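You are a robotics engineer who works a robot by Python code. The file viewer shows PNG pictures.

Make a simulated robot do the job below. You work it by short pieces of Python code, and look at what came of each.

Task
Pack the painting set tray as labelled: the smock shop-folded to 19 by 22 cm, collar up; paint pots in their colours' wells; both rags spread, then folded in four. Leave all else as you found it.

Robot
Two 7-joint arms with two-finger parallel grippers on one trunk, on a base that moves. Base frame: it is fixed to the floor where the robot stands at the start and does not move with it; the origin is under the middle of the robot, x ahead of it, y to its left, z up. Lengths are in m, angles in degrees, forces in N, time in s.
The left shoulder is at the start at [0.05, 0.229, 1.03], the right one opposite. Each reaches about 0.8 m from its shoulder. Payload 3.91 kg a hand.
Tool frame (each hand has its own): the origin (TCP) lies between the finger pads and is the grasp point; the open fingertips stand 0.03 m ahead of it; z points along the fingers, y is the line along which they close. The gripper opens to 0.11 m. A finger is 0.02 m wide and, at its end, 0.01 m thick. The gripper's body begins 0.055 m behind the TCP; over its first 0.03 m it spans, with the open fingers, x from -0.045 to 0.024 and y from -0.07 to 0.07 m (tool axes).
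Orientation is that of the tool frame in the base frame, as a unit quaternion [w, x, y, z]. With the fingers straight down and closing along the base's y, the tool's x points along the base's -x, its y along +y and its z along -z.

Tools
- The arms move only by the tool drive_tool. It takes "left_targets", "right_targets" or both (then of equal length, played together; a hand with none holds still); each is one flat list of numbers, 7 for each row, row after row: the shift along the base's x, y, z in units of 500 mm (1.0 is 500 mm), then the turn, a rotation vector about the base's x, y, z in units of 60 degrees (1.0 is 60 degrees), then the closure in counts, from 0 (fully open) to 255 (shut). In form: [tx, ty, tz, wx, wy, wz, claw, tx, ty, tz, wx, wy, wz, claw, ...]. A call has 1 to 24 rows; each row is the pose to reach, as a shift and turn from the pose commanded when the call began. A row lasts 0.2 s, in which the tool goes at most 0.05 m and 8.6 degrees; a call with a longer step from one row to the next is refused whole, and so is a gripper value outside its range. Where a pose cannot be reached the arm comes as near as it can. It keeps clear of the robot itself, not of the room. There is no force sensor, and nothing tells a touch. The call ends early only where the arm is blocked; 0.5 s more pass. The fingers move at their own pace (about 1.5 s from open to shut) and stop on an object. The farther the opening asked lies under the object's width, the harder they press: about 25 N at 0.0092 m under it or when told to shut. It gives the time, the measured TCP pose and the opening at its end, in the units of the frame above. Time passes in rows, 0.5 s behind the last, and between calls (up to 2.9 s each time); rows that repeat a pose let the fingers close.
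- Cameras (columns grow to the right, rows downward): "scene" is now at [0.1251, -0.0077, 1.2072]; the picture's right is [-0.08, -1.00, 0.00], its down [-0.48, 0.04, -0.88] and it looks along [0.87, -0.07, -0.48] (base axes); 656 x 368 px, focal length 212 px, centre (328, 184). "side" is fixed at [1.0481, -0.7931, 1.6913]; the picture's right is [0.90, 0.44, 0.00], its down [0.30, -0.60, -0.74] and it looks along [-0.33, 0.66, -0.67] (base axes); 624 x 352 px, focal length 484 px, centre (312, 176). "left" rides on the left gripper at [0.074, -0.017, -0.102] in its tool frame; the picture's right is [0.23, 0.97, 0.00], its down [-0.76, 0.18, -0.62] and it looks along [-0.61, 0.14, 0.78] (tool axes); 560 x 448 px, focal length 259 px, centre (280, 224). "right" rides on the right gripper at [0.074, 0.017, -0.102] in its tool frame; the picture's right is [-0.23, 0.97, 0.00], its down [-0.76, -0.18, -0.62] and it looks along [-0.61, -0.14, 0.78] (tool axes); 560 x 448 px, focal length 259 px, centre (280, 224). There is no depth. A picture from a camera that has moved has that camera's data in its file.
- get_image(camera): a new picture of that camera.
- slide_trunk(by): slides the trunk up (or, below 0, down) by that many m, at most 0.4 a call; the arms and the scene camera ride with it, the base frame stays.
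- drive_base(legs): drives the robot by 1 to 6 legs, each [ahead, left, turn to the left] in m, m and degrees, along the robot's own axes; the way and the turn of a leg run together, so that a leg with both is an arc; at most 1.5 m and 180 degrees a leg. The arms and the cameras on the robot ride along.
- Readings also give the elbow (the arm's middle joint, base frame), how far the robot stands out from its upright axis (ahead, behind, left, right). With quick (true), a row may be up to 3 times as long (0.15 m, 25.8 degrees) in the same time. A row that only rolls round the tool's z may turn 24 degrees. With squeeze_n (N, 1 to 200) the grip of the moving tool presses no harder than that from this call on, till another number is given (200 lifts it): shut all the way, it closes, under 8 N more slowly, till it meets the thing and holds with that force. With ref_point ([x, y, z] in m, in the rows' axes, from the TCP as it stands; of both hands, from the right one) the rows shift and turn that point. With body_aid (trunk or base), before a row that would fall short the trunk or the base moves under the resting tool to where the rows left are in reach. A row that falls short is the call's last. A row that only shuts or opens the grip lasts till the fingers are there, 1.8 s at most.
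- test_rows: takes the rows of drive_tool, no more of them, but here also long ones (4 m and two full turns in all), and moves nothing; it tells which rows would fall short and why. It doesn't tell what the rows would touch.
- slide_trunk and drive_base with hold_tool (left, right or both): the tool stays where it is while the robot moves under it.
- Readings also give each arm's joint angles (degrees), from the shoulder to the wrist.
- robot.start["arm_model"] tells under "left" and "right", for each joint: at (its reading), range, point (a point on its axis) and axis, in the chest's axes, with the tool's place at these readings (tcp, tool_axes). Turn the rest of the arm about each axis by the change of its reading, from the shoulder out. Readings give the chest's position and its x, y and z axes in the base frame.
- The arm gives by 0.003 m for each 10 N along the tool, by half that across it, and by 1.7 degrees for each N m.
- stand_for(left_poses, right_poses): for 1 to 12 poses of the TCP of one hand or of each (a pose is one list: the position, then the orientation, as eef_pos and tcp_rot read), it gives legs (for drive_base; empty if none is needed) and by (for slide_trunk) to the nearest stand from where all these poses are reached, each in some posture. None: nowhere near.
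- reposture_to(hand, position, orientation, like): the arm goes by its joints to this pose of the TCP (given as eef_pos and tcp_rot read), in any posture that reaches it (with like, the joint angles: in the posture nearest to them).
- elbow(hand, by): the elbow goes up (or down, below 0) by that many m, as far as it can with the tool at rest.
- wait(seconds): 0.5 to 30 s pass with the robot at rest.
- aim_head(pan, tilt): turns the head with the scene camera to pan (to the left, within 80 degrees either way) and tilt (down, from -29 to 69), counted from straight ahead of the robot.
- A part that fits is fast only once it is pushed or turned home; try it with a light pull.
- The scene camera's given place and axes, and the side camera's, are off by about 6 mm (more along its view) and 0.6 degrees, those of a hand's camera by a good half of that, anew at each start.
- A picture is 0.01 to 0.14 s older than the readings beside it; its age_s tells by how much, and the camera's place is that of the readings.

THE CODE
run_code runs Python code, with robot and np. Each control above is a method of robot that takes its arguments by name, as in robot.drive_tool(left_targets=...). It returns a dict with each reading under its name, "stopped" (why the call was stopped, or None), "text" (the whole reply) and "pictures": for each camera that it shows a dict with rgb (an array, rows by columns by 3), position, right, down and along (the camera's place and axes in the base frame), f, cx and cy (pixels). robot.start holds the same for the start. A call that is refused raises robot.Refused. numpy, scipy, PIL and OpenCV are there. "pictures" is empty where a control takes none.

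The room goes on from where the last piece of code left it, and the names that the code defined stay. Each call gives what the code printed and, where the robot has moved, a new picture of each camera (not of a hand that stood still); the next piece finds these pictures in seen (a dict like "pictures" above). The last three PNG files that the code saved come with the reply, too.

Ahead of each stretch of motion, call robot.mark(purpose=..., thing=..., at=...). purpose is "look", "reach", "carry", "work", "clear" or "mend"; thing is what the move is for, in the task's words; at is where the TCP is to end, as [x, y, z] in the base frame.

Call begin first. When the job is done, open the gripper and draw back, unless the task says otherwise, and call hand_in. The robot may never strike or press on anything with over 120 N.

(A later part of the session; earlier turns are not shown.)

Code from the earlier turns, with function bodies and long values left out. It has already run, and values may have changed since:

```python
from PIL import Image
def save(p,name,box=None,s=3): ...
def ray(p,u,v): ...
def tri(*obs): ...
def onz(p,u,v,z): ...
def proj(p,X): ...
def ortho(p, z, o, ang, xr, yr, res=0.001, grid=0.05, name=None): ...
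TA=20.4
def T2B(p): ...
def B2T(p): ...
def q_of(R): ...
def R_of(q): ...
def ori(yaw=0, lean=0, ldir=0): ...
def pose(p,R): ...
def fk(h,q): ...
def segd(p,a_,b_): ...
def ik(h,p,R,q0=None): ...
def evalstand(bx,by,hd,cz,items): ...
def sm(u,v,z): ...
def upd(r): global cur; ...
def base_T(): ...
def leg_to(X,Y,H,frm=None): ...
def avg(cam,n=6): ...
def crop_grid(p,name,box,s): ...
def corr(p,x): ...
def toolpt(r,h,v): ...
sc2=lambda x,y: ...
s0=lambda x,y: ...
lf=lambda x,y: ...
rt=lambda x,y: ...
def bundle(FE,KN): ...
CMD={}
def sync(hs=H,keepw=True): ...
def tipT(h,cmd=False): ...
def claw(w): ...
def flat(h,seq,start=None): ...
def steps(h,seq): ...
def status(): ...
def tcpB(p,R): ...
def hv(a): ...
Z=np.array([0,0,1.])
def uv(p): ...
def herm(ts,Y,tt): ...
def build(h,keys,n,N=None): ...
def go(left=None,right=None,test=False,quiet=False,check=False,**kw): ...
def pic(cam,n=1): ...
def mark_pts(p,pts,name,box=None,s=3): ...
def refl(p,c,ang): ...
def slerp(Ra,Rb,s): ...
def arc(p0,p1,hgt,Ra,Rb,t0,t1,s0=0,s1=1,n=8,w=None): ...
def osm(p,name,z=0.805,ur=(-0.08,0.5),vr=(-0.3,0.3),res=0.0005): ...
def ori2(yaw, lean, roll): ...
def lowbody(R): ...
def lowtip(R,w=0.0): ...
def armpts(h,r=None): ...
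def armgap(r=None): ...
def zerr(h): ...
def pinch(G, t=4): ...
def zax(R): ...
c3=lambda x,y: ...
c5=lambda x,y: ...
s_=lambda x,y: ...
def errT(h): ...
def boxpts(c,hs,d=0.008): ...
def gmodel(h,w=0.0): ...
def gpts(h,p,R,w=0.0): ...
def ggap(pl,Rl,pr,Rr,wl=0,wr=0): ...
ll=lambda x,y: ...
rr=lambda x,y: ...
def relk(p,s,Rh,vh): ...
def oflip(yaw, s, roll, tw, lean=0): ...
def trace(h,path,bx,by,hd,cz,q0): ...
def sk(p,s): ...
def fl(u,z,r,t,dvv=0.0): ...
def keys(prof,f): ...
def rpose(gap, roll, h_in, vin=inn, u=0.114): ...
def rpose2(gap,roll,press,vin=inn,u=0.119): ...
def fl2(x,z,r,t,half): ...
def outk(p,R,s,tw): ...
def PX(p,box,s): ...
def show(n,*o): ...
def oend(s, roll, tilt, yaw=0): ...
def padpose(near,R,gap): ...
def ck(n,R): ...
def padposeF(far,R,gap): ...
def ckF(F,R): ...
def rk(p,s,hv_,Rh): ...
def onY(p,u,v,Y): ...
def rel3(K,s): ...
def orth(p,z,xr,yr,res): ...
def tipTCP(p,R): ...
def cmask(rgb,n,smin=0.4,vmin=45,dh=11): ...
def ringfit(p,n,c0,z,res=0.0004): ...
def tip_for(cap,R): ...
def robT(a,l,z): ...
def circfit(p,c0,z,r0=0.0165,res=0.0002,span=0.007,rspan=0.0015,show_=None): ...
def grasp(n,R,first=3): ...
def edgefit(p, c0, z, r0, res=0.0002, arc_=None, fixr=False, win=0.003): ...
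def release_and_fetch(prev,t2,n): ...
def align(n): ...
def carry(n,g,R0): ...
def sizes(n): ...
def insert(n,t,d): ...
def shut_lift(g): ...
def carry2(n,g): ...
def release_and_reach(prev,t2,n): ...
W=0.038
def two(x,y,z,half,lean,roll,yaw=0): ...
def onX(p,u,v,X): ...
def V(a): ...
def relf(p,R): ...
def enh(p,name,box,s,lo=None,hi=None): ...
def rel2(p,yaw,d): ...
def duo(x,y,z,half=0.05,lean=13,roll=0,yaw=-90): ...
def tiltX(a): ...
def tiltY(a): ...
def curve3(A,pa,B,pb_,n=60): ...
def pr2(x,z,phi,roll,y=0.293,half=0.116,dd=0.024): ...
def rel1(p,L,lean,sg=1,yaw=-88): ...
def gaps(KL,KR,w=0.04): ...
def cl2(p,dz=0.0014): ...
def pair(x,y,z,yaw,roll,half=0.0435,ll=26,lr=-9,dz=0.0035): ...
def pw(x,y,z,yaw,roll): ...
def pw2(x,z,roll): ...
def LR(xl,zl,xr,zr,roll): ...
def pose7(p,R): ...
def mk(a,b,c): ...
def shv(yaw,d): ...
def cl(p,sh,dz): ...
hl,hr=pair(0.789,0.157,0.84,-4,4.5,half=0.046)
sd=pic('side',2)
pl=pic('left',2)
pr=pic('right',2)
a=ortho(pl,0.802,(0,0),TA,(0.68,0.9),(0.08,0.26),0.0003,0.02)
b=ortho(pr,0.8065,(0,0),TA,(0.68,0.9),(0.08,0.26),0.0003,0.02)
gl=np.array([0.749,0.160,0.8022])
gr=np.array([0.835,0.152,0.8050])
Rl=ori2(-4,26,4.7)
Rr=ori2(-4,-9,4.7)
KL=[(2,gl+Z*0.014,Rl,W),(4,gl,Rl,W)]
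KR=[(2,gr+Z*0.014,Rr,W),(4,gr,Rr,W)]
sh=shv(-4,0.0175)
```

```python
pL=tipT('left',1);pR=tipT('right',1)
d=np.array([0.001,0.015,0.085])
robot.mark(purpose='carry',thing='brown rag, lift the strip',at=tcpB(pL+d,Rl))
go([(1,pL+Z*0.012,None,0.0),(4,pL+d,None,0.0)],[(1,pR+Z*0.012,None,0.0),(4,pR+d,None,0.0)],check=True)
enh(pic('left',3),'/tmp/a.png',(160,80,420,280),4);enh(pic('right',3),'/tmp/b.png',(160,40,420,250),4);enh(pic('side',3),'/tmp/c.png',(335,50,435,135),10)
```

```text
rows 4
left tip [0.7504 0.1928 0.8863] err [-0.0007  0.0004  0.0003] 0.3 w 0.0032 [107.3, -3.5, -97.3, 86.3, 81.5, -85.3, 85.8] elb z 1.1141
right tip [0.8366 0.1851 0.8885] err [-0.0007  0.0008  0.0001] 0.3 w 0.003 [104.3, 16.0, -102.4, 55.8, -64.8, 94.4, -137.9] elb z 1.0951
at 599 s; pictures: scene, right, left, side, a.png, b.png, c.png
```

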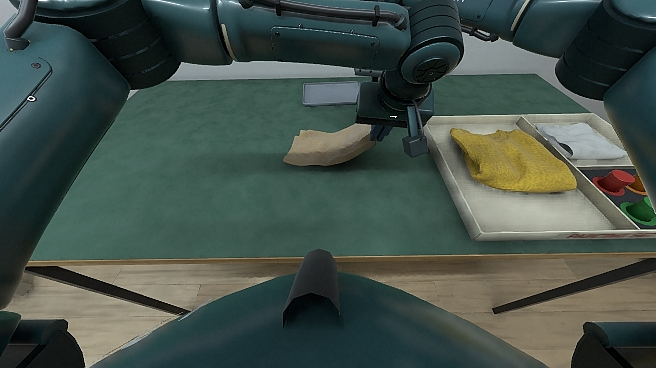

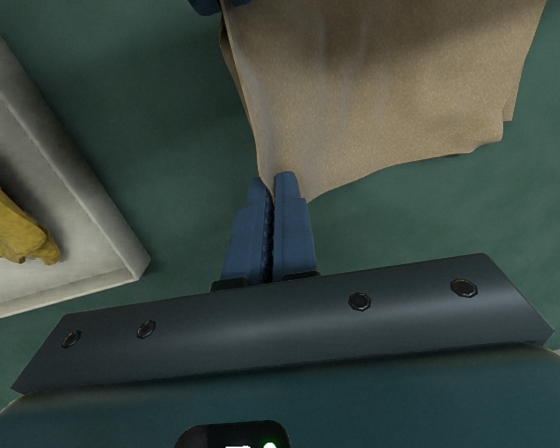

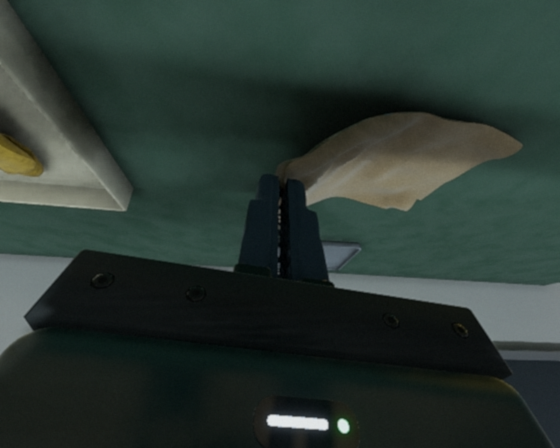

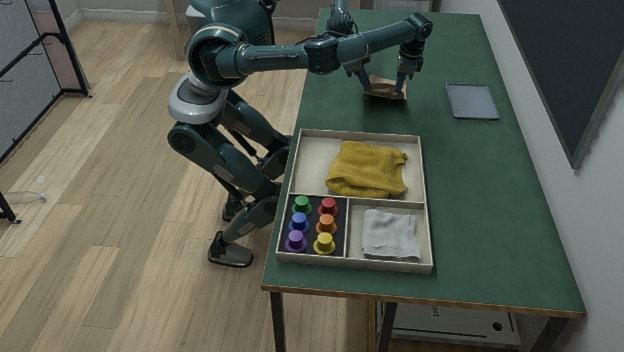

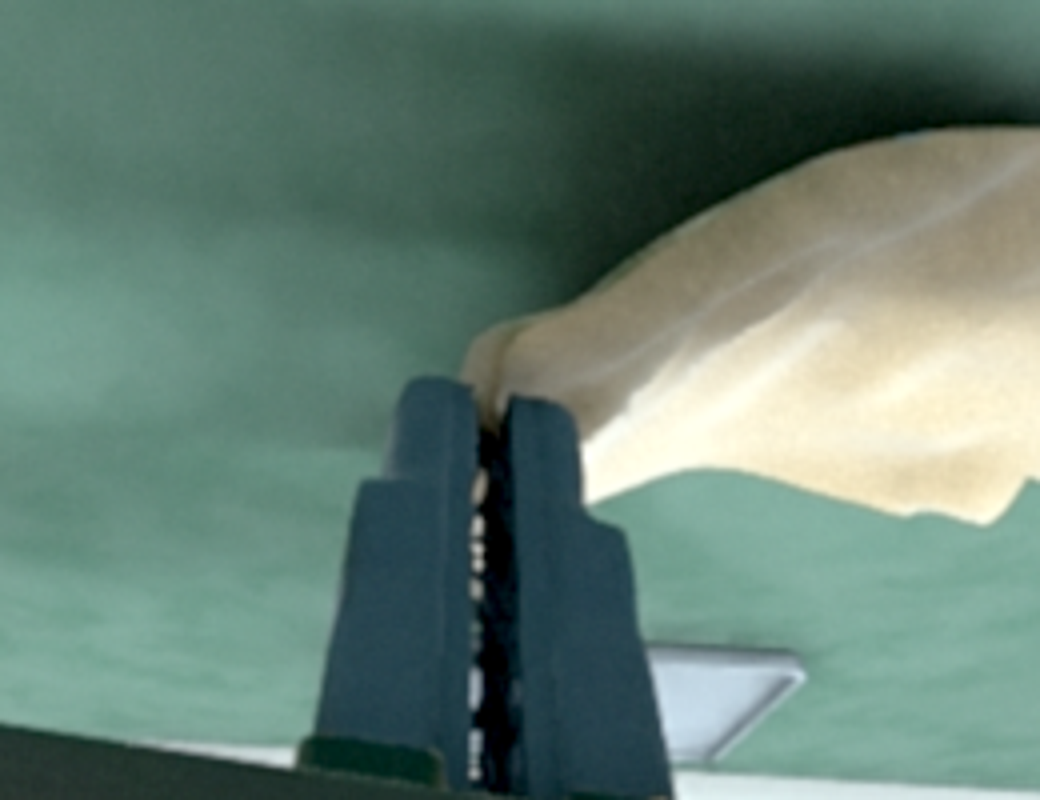

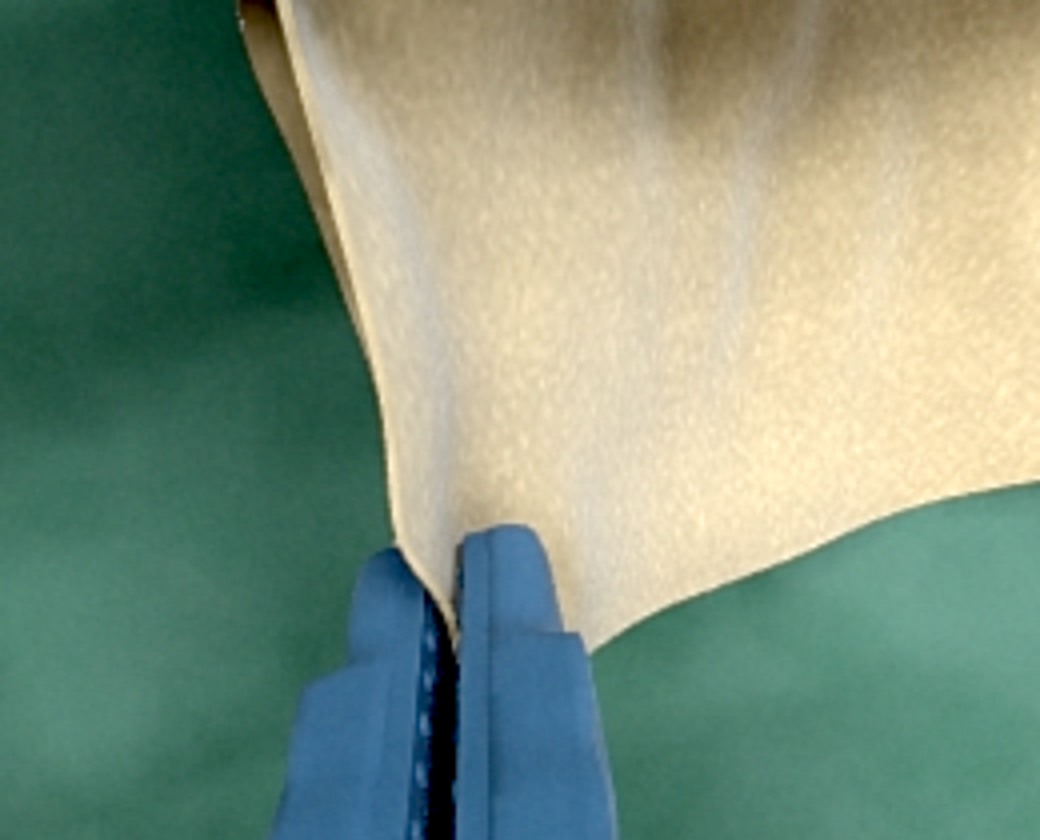

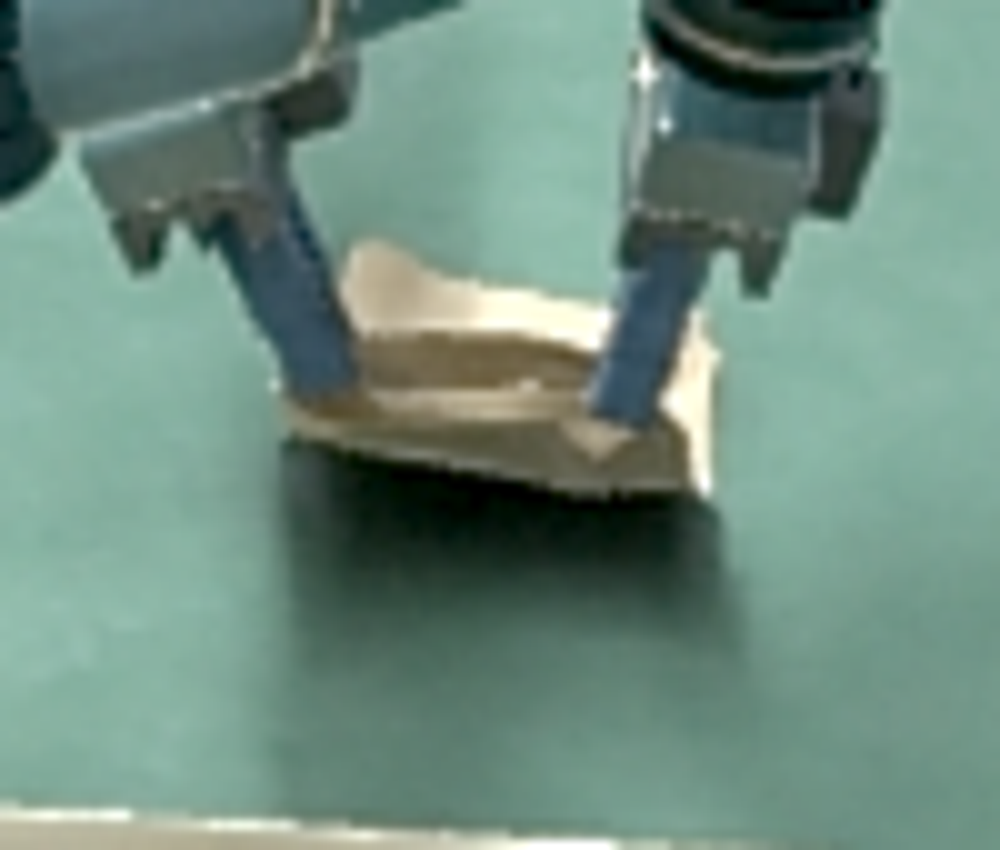

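```python
sd=pic('side',10)
enh(sd,'/tmp/a.png',(375,72,415,104),26)
pl=pic('left',6);enh(pl,'/tmp/b.png',(240,130,360,230),9)
print(np.round(B2T(sd['position']),3))
```

```text
[ 0.709 -1.115  1.695]
at 599 s; pictures: a.png, b.png
```

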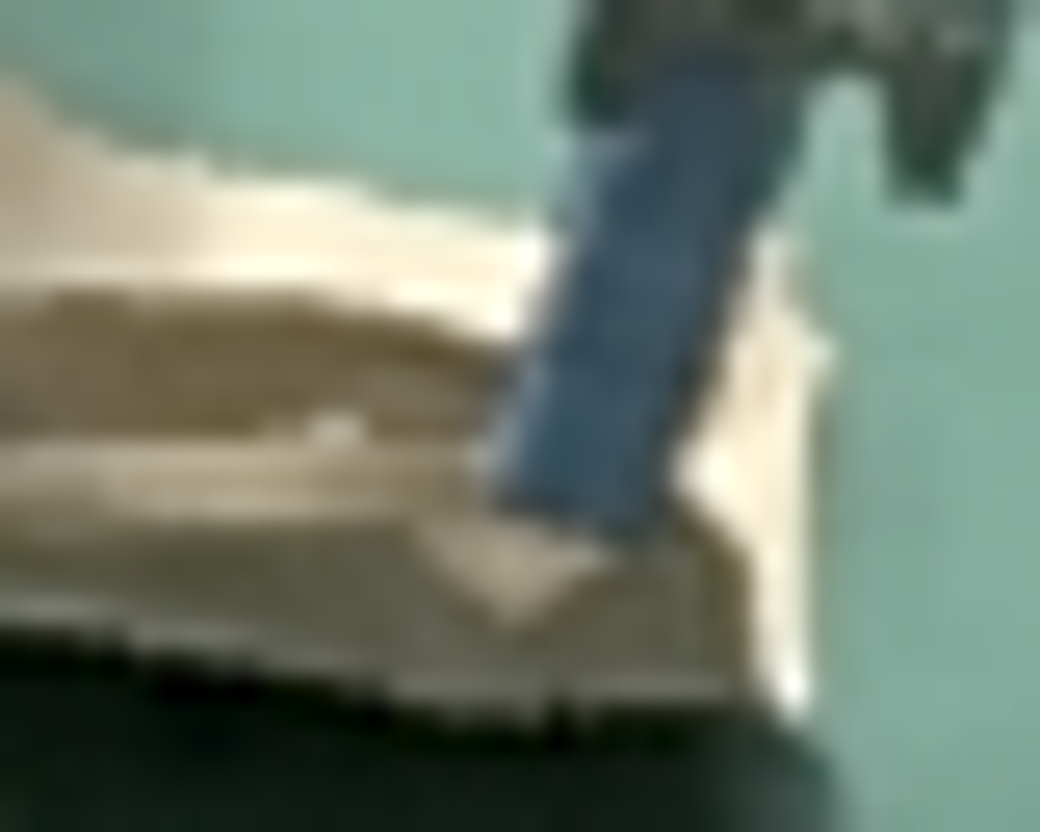

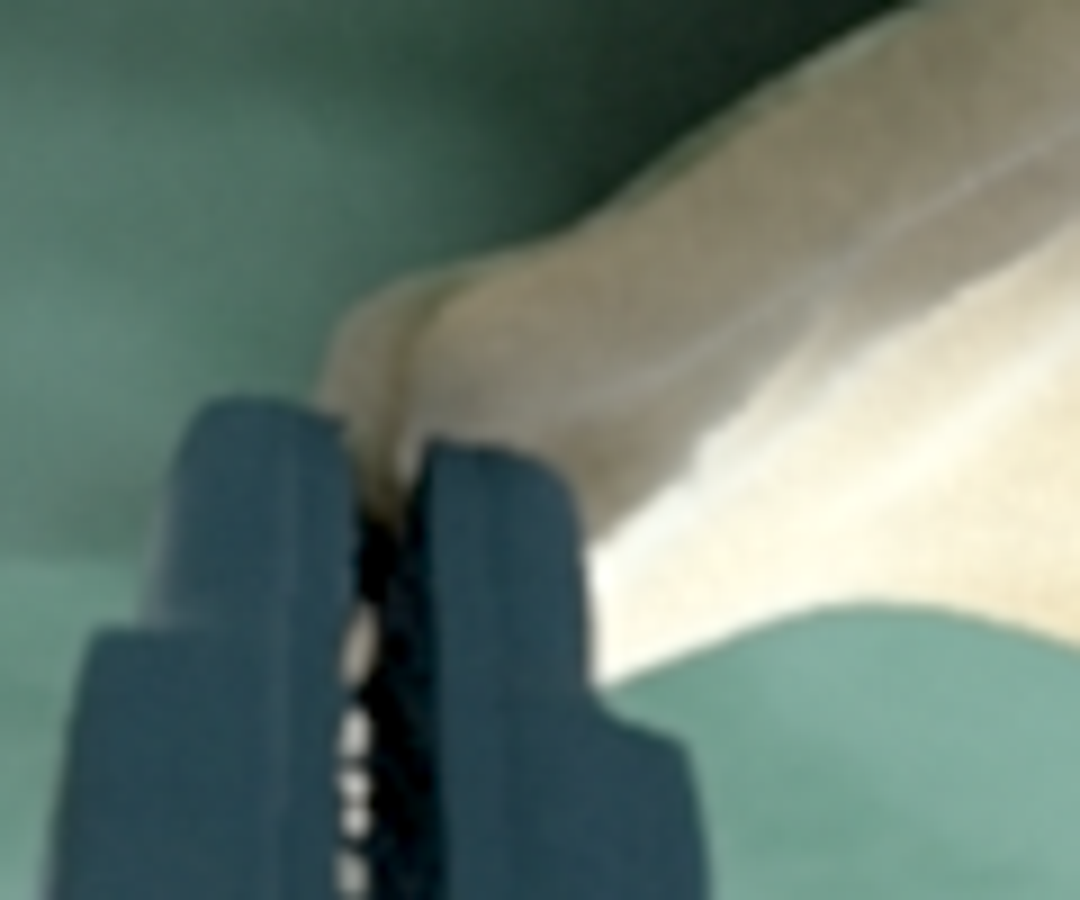

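```python
def pb(x,y,z,yaw,roll,lr=-10): return pair(x,y,z,yaw,roll,half=0.0433,ll=26,lr=lr,dz=0.0025)
prof=[(4,0.793,0.205,1.04,-8,3),(7,0.785,0.19,1.11,-30,2),(11,0.785,0.165,1.135,-62,4),(15,0.796,0.148,1.14,-90,8)]
KL,KR=keys(prof,pb)
gaps(KL,KR,0.003);go(KL,KR,test=True)
```

```text
[(0.087, 0.024), (0.087, 0.024), (0.086, 0.025), (0.087, 0.026), (0.086, 0.026), (0.086, 0.025), (0.087, 0.026), (0.087, 0.026), (0.087, 0.026), (0.086, 0.026), (0.087, 0.026), (0.086, 0.026), (0.086, 0.025), (0.086, 0.026), (0.087, 0.026)]
rows 17 right hand would fall short: row 6, 7, 8 (row 6: joint 3, 6 at its end (1 is at the shoulder); short by 0.009 m and 2.0 degrees; another posture of the arm reaches the last pose; with body_aid the robot looks for a place from which the rows are in reach)
at 599 s; pictures: scene, side
```

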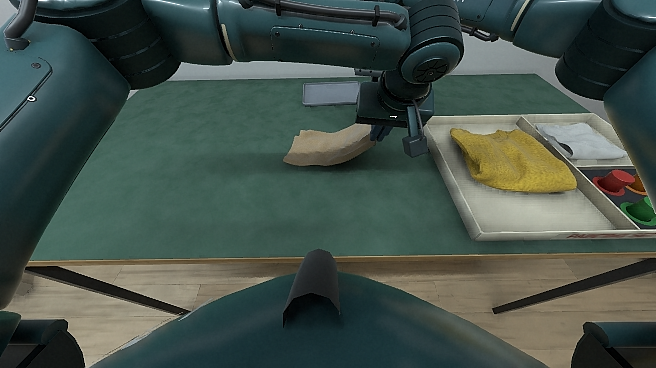

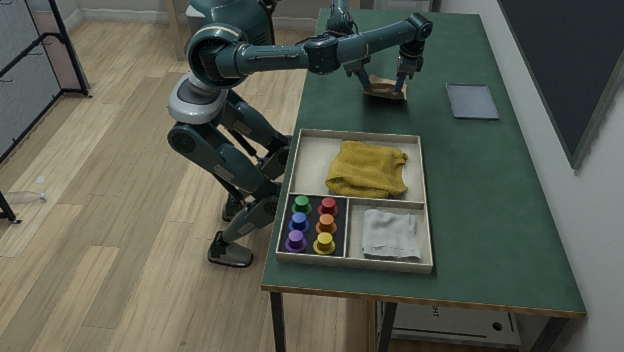

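```python
for prof in ([(4,0.785,0.195,1.02,-12,6),(7,0.775,0.18,1.08,-35,9),(11,0.78,0.16,1.12,-65,12),(15,0.796,0.148,1.14,-90,14)],
             [(4,0.775,0.195,1.02,-14,6),(7,0.755,0.18,1.07,-38,10),(11,0.765,0.16,1.11,-66,14),(15,0.796,0.148,1.135,-90,16)]):
    KL,KR=keys(prof,pb);print(go(KL,KR,test=True))
```

```text
rows 17 every row is in reach
True
rows 17 every row is in reach
True
at 599 s; pictures: scene, side
```

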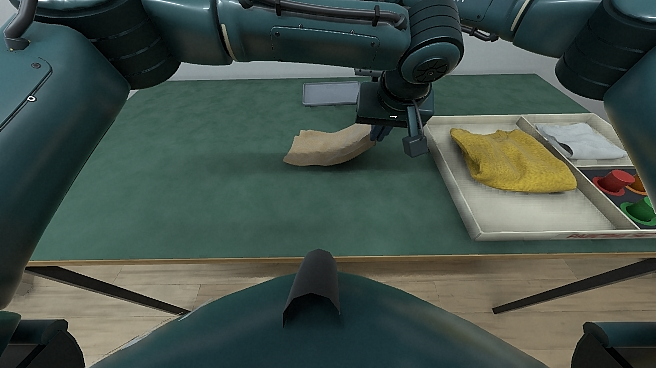

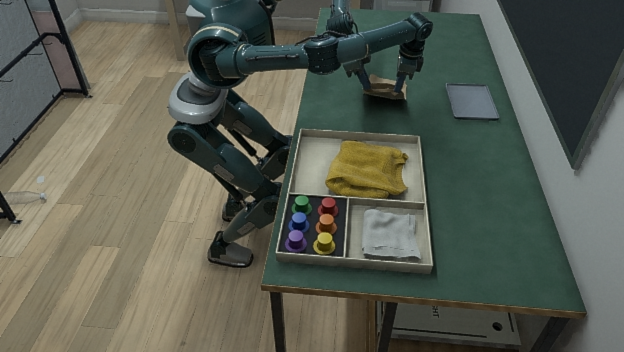

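```python
prof=[(4,0.785,0.195,1.02,-12,6),(7,0.775,0.18,1.08,-35,9),(11,0.78,0.16,1.12,-65,12),(15,0.796,0.148,1.14,-90,14)]
KL,KR=keys(prof,pb)
robot.mark(purpose='carry',thing='brown rag, to the tray',at=tcpB(KL[-1][1],KL[-1][2]))
go(KL,KR)
sc=pic('scene',3);sd=pic('side',3)
enh(sc,'/tmp/a.png',(320,0,480,160),6);enh(sd,'/tmp/b.png',(340,0,440,130),8)
```

```text
rows 17
left tip [0.796  0.1915 1.1398] err [-0.0002  0.0001 -0.0003] 0.3 w 0.003 [116.0, -1.3, -67.6, 50.3, 100.4, -93.2, -33.1] elb z 1.1681
right tip [0.7957 0.1057 1.1423] err [-0.0004  0.001  -0.0003] 0.2 w 0.003 [136.9, 31.6, -106.1, 67.7, -56.8, 96.3, -54.1] elb z 1.2221
at 603 s; pictures: scene, right, left, side, a.png, b.png
```

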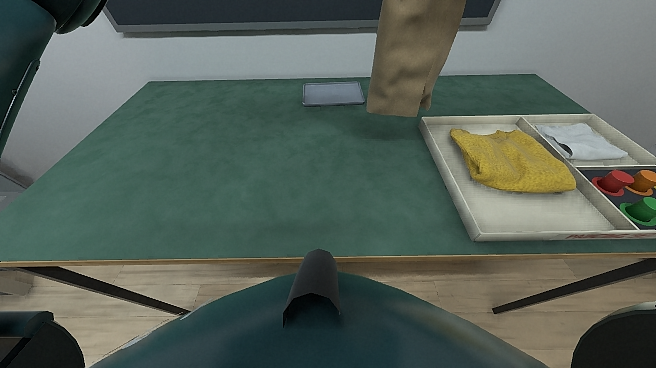

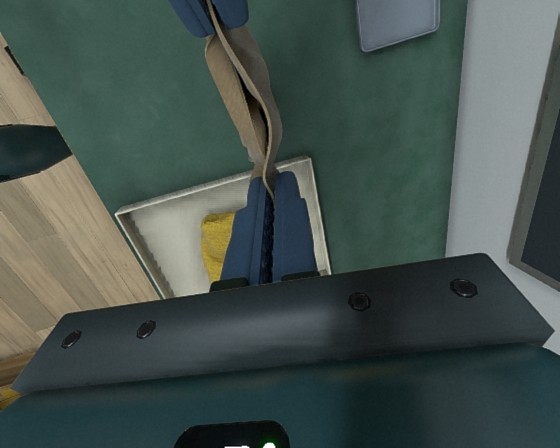

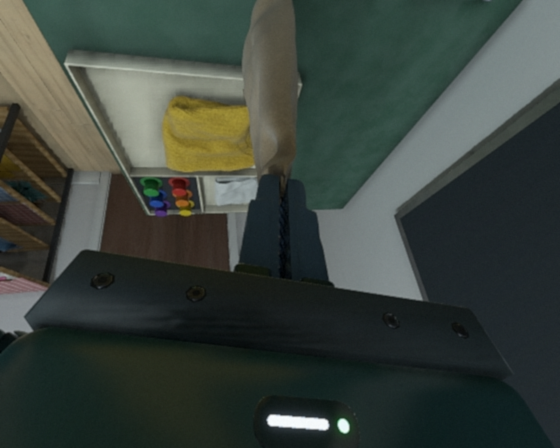

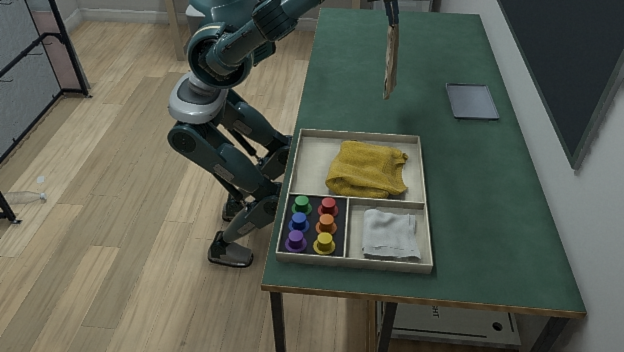

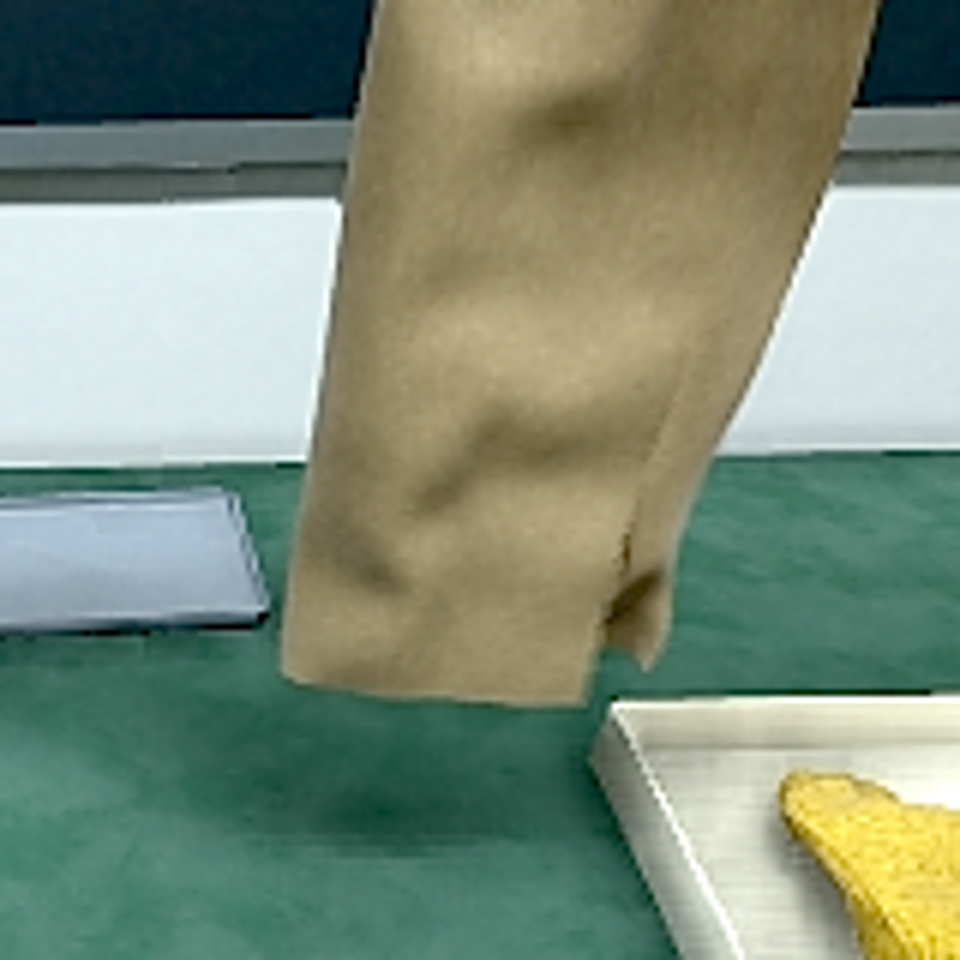

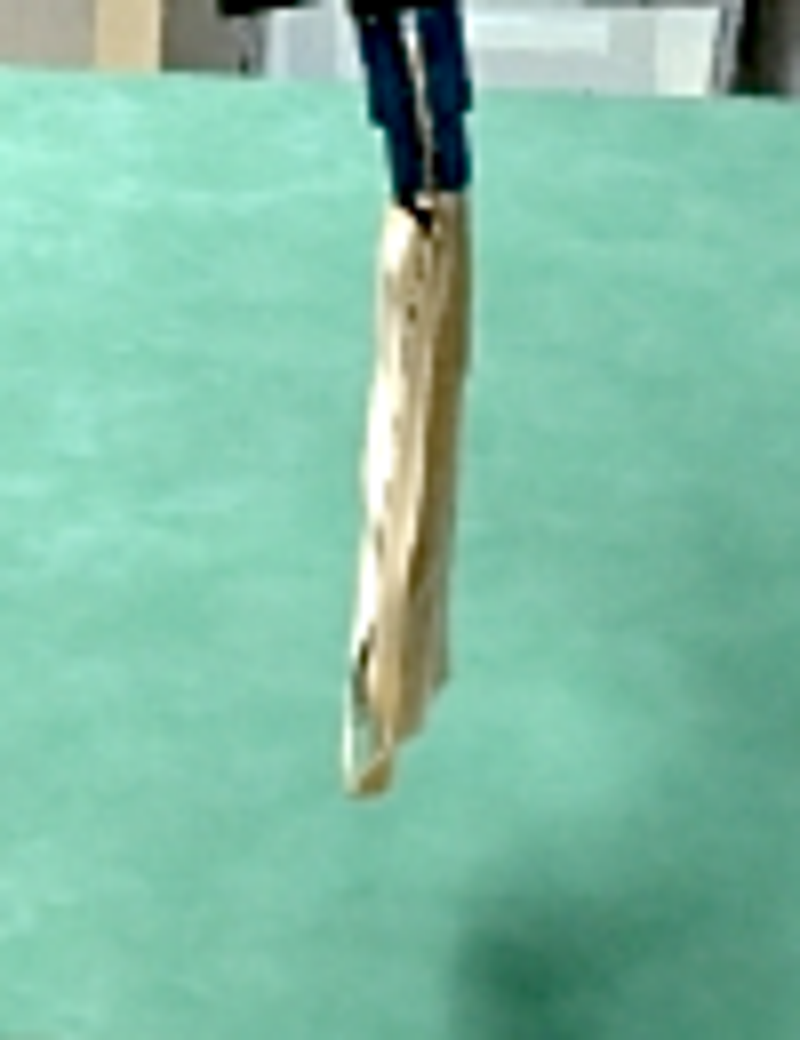

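```python
Ps=PX(sc,(320,0),6);Pd=PX(sd,(340,0),8)
show('bottom right, near ply',Ps(585,705),Pd(350,795));show('bottom left',Ps(283,675),Pd(445,685))
for n,uv in dict(bl=(283,675),br=(585,705),br2=(648,672),ml=(345,180),mr=(835,180)).items(): print(n,np.round(onX(*Ps(*uv),0.798),3))
robot.mark(purpose='carry',thing='brown rag, to the tray',at=tcpB(np.array([0.865,-0.291,1.14]),CMD['left'][1]))
upd(robot.drive_base(legs=[leg_to(0.345,-0.19,0)]));sync();status();print(base_T())
sc=pic('scene',3);sd=pic('side',3)
save(sc,'/tmp/a.png',(320,0,500,220),5);save(sd,'/tmp/b.png',(330,60,490,290),4)
ortho(sc,0.82,(0,0),TA,(0.68,0.94),(-0.46,-0.2),0.0004,0.02,'/tmp/c.png')
```

```text
bottom right, near ply [0.7925 0.1023 0.9052] [0.0005, 0.0005]
bottom left [0.8314 0.2031 0.8934] [0.0006, 0.0006]
bl [0.798 0.21  0.915]
br [0.798 0.099 0.901]
br2 [0.798 0.081 0.914]
ml [0.798 0.212 1.061]
mr [0.798 0.082 1.059]
left tip [ 0.8654 -0.2837  1.1402] err [0. 0. 0.] 0.0 w 0.003 [116.1, -1.3, -67.6, 50.3, 100.3, -93.2, -33.0] elb z 1.1681
right tip [ 0.8655 -0.3701  1.1423] err [0. 0. 0.] 0.0 w 0.003 [136.9, 31.6, -106.1, 67.7, -56.8, 96.3, -54.2] elb z 1.2219
[ 0.3469 -0.1852  0.1   ]
at 609 s; pictures: scene, right, left, side, a.png, b.png, c.png
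```

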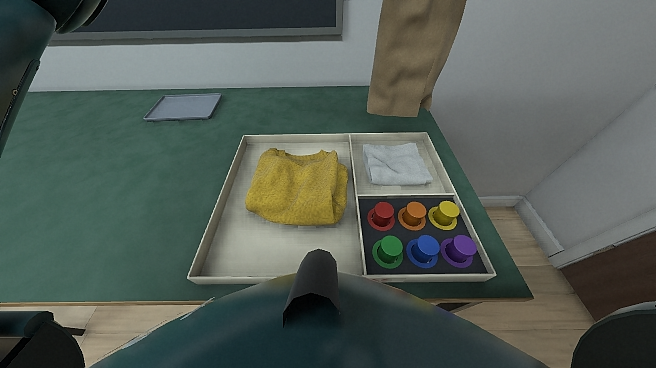

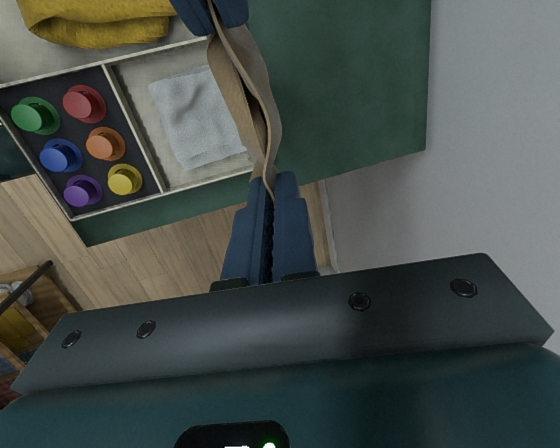

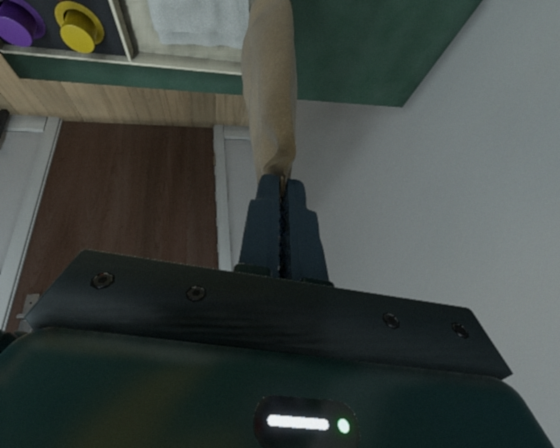

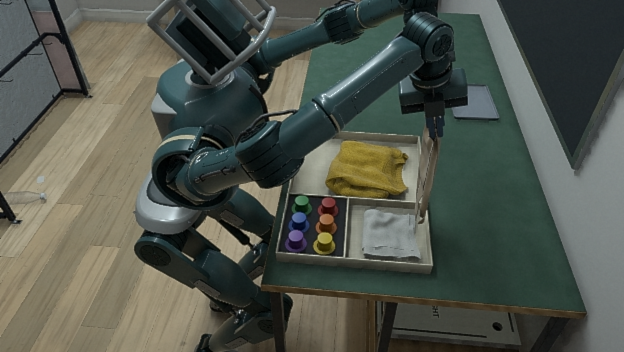

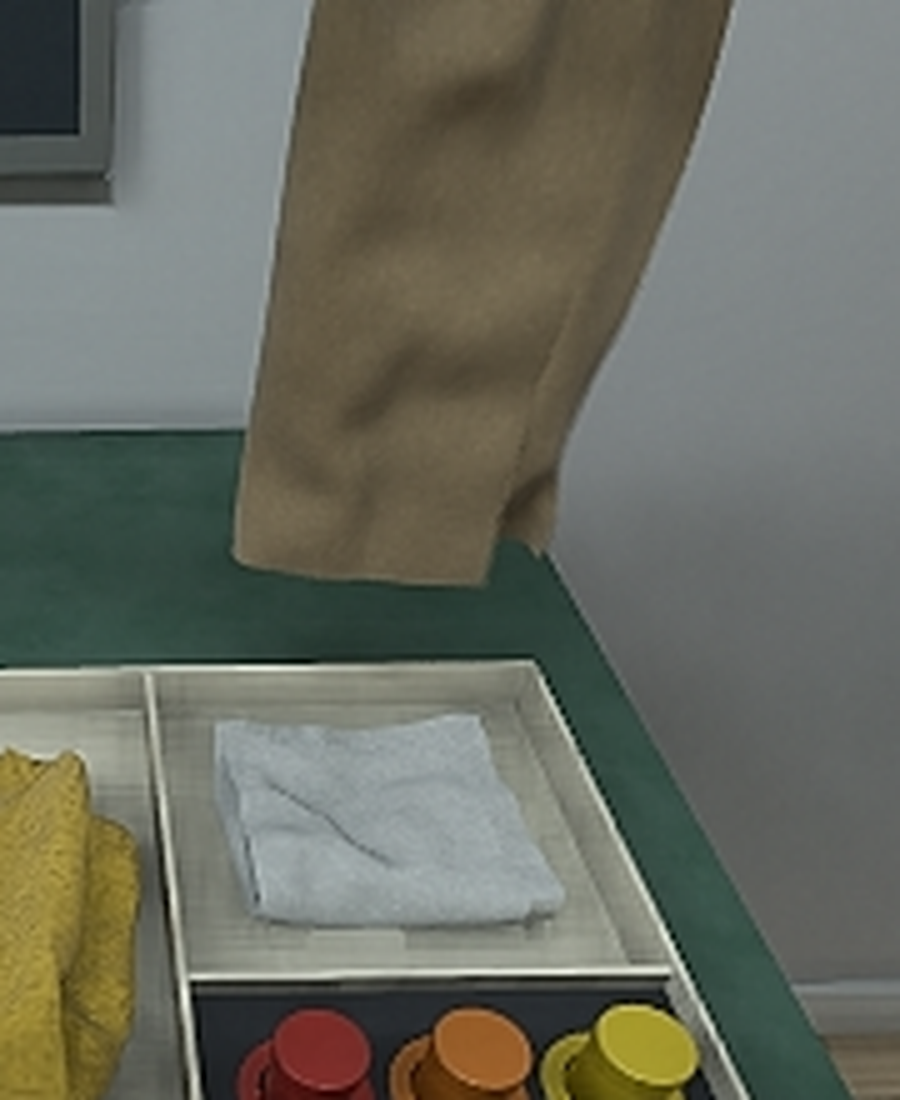

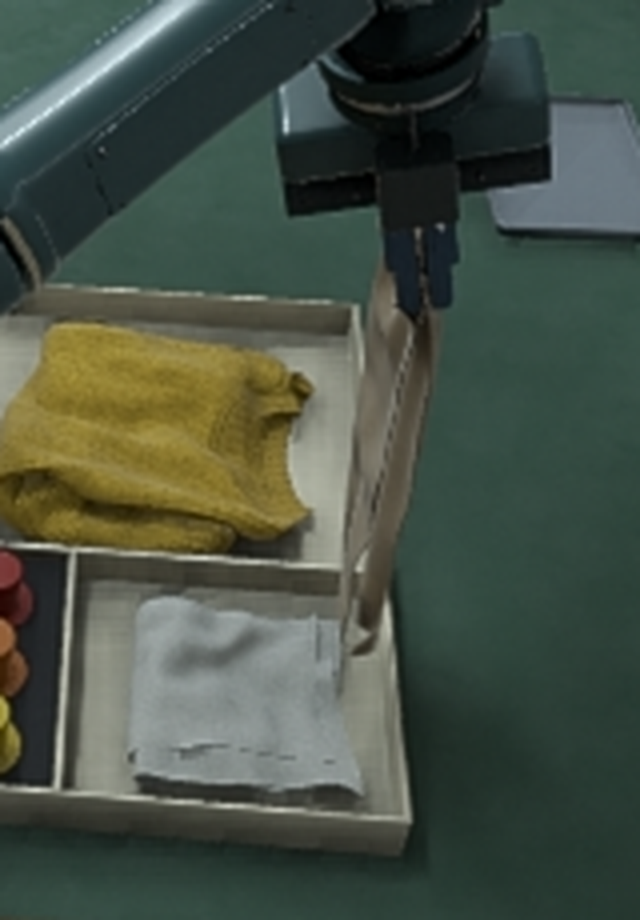

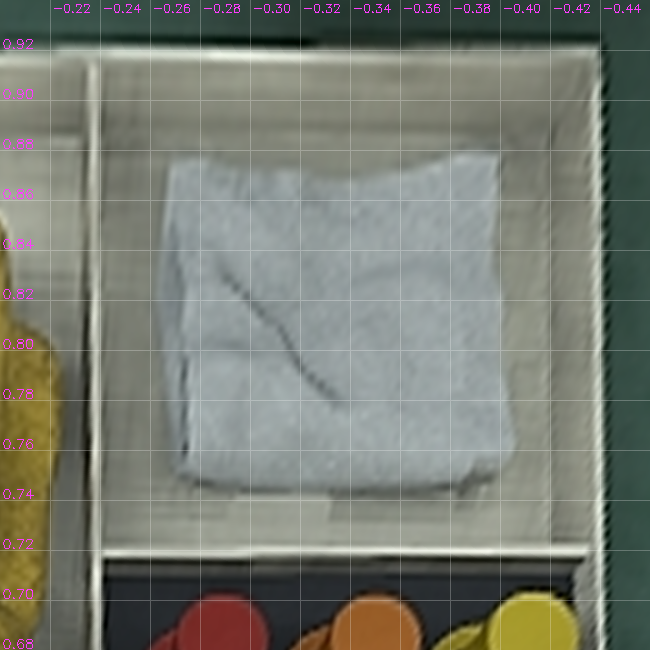

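```python
yc=-0.333
prof=[(2,0.874,yc,1.075,-90,14),(3,0.870,yc,1.052,-90,15),(4,0.856,yc,1.036,-90,16),(5.5,0.829,yc,1.012,-90,18),(7.5,0.785,yc,0.972,-90,18),(9.5,0.745,yc,0.936,-90,12),(11,0.727,yc,0.919,-90,6)]
KL,KR=keys(prof,pb)
robot.mark(purpose='work',thing='brown rag, lay first half on the white rag',at=tcpB(KL[-1][1],KL[-1][2]))
go(KL,KR,check=True)
sd=pic('side',4);pr=pic('right',3);pl=pic('left',3);sc=pic('scene',3)
save(sd,'/tmp/a.png',(330,160,450,280),8)
a=ortho(pl,0.816,(0,0),TA,(0.68,0.94),(-0.46,-0.2),0.0004,0.02);b=ortho(pr,0.820,(0,0),TA,(0.68,0.94),(-0.46,-0.2),0.0004,0.02)
Image.fromarray(np.hstack([a,b])).save('/tmp/b.png')
```

```text
rows 11
left tip [ 0.7269 -0.2893  0.9186] err [-0.0001  0.0003 -0.0004] 0.2 w 0.003 [94.3, 14.0, -77.7, 105.7, 90.7, -76.0, 2.0] elb z 1.0519
right tip [ 0.7271 -0.3754  0.921 ] err [ 0.0003  0.001  -0.0005] 0.3 w 0.003 [131.2, 57.2, -114.9, 122.5, -66.4, 76.5, -30.6] elb z 1.139
at 612 s; pictures: scene, right, left, side, a.png, b.png
```

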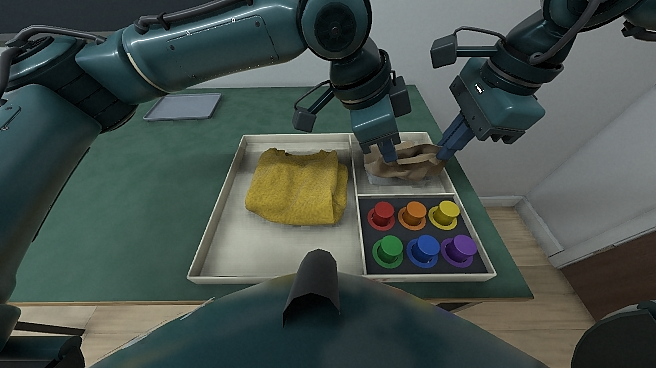

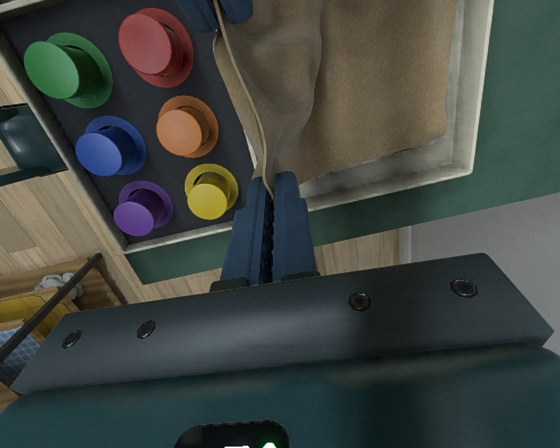

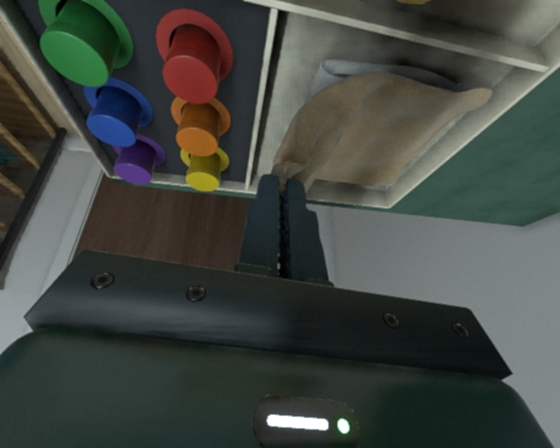

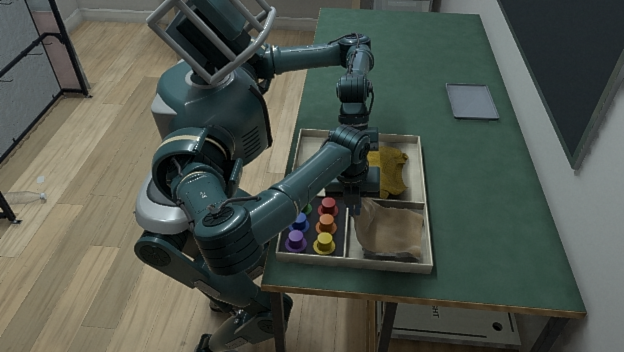

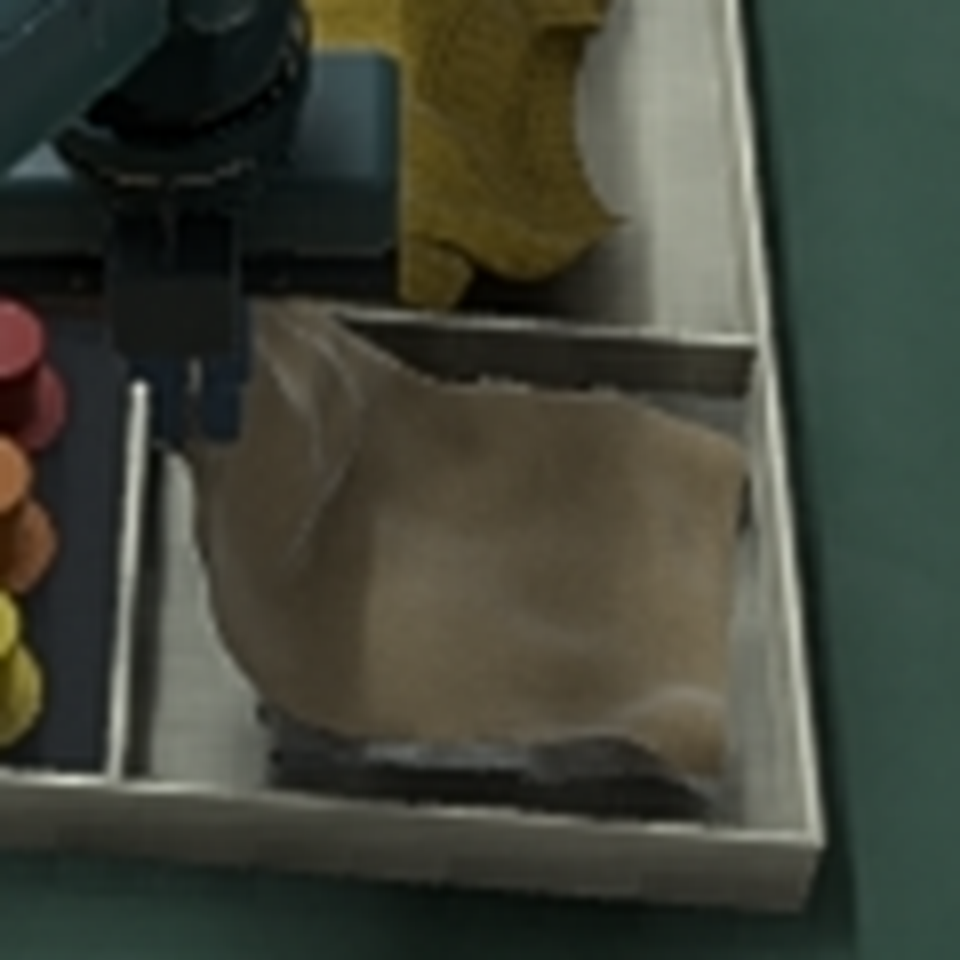

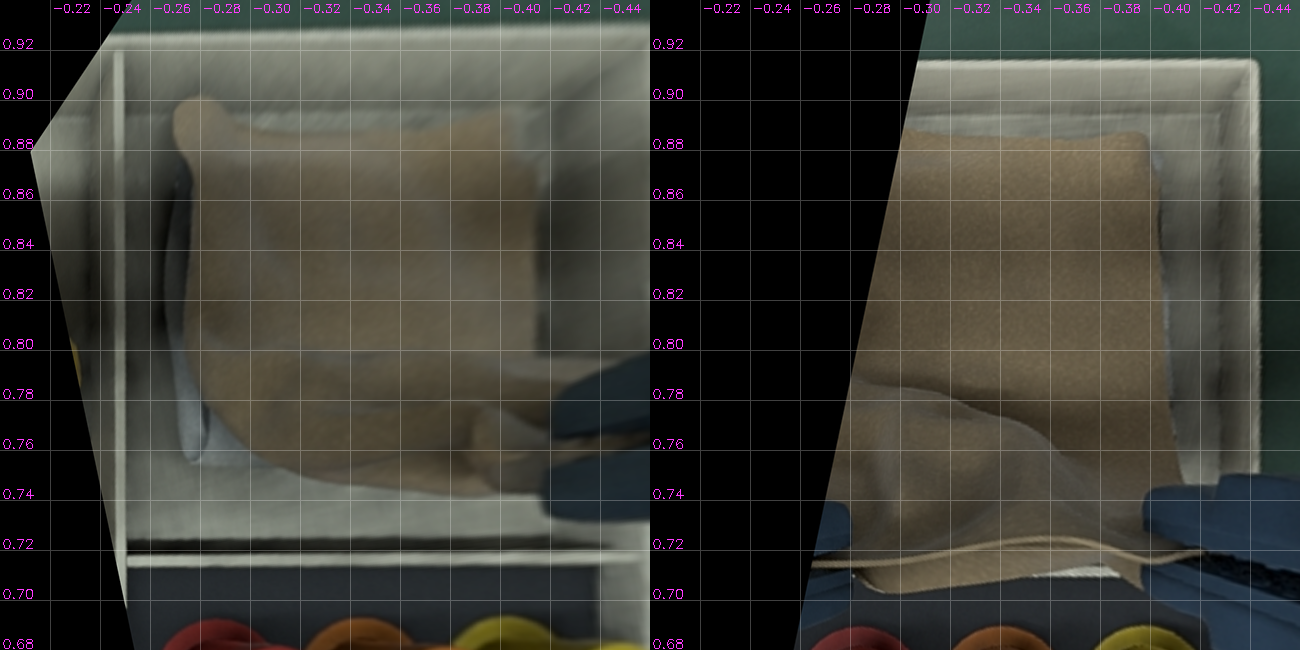

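```python
def pb2(x,y,z,yaw,roll): return pair(x,y,z,yaw,roll,half=0.044,ll=26,lr=-10,dz=0.0025)
yc=-0.336
prof=[(1.5,0.755,yc,0.921,-90,0),(3.5,0.80,yc,0.906,-90,-7),(5.5,0.836,yc,0.872,-90,-12),(7.5,0.853,yc,0.838,-90,-15)]
KL,KR=keys(prof,pb2)
robot.mark(purpose='work',thing='brown rag, second fold',at=tcpB(KL[-1][1],KL[-1][2]))
go(KL,KR,check=True)
sd=pic('side',4);pr=pic('right',3);pl=pic('left',3);sc=pic('scene',3)
save(sd,'/tmp/a.png',(330,160,450,280),8)
a=ortho(pl,0.822,(0,0),TA,(0.68,0.94),(-0.46,-0.2),0.0004,0.02);b=ortho(pr,0.826,(0,0),TA,(0.68,0.94),(-0.46,-0.2),0.0004,0.02)
Image.fromarray(np.hstack([a,b])).save('/tmp/b.png')
ortho(sc,0.828,(0,0),TA,(0.68,0.94),(-0.46,-0.2),0.0004,0.02,'/tmp/c.png')
```

```text
rows 8
left tip [ 0.8531 -0.2911  0.838 ] err [ 0.0001  0.0009 -0.    ] 0.2 w 0.003 [84.2, 0.8, -77.4, 54.3, 105.0, -84.1, -34.3] elb z 0.998
right tip [ 0.8529 -0.3794  0.8402] err [-0.0001  0.0006 -0.0002] 0.2 w 0.003 [107.9, 33.6, -116.3, 73.4, -54.2, 86.1, -56.4] elb z 1.099
at 614 s; pictures: scene, right, left, side, a.png, b.png, c.png
```

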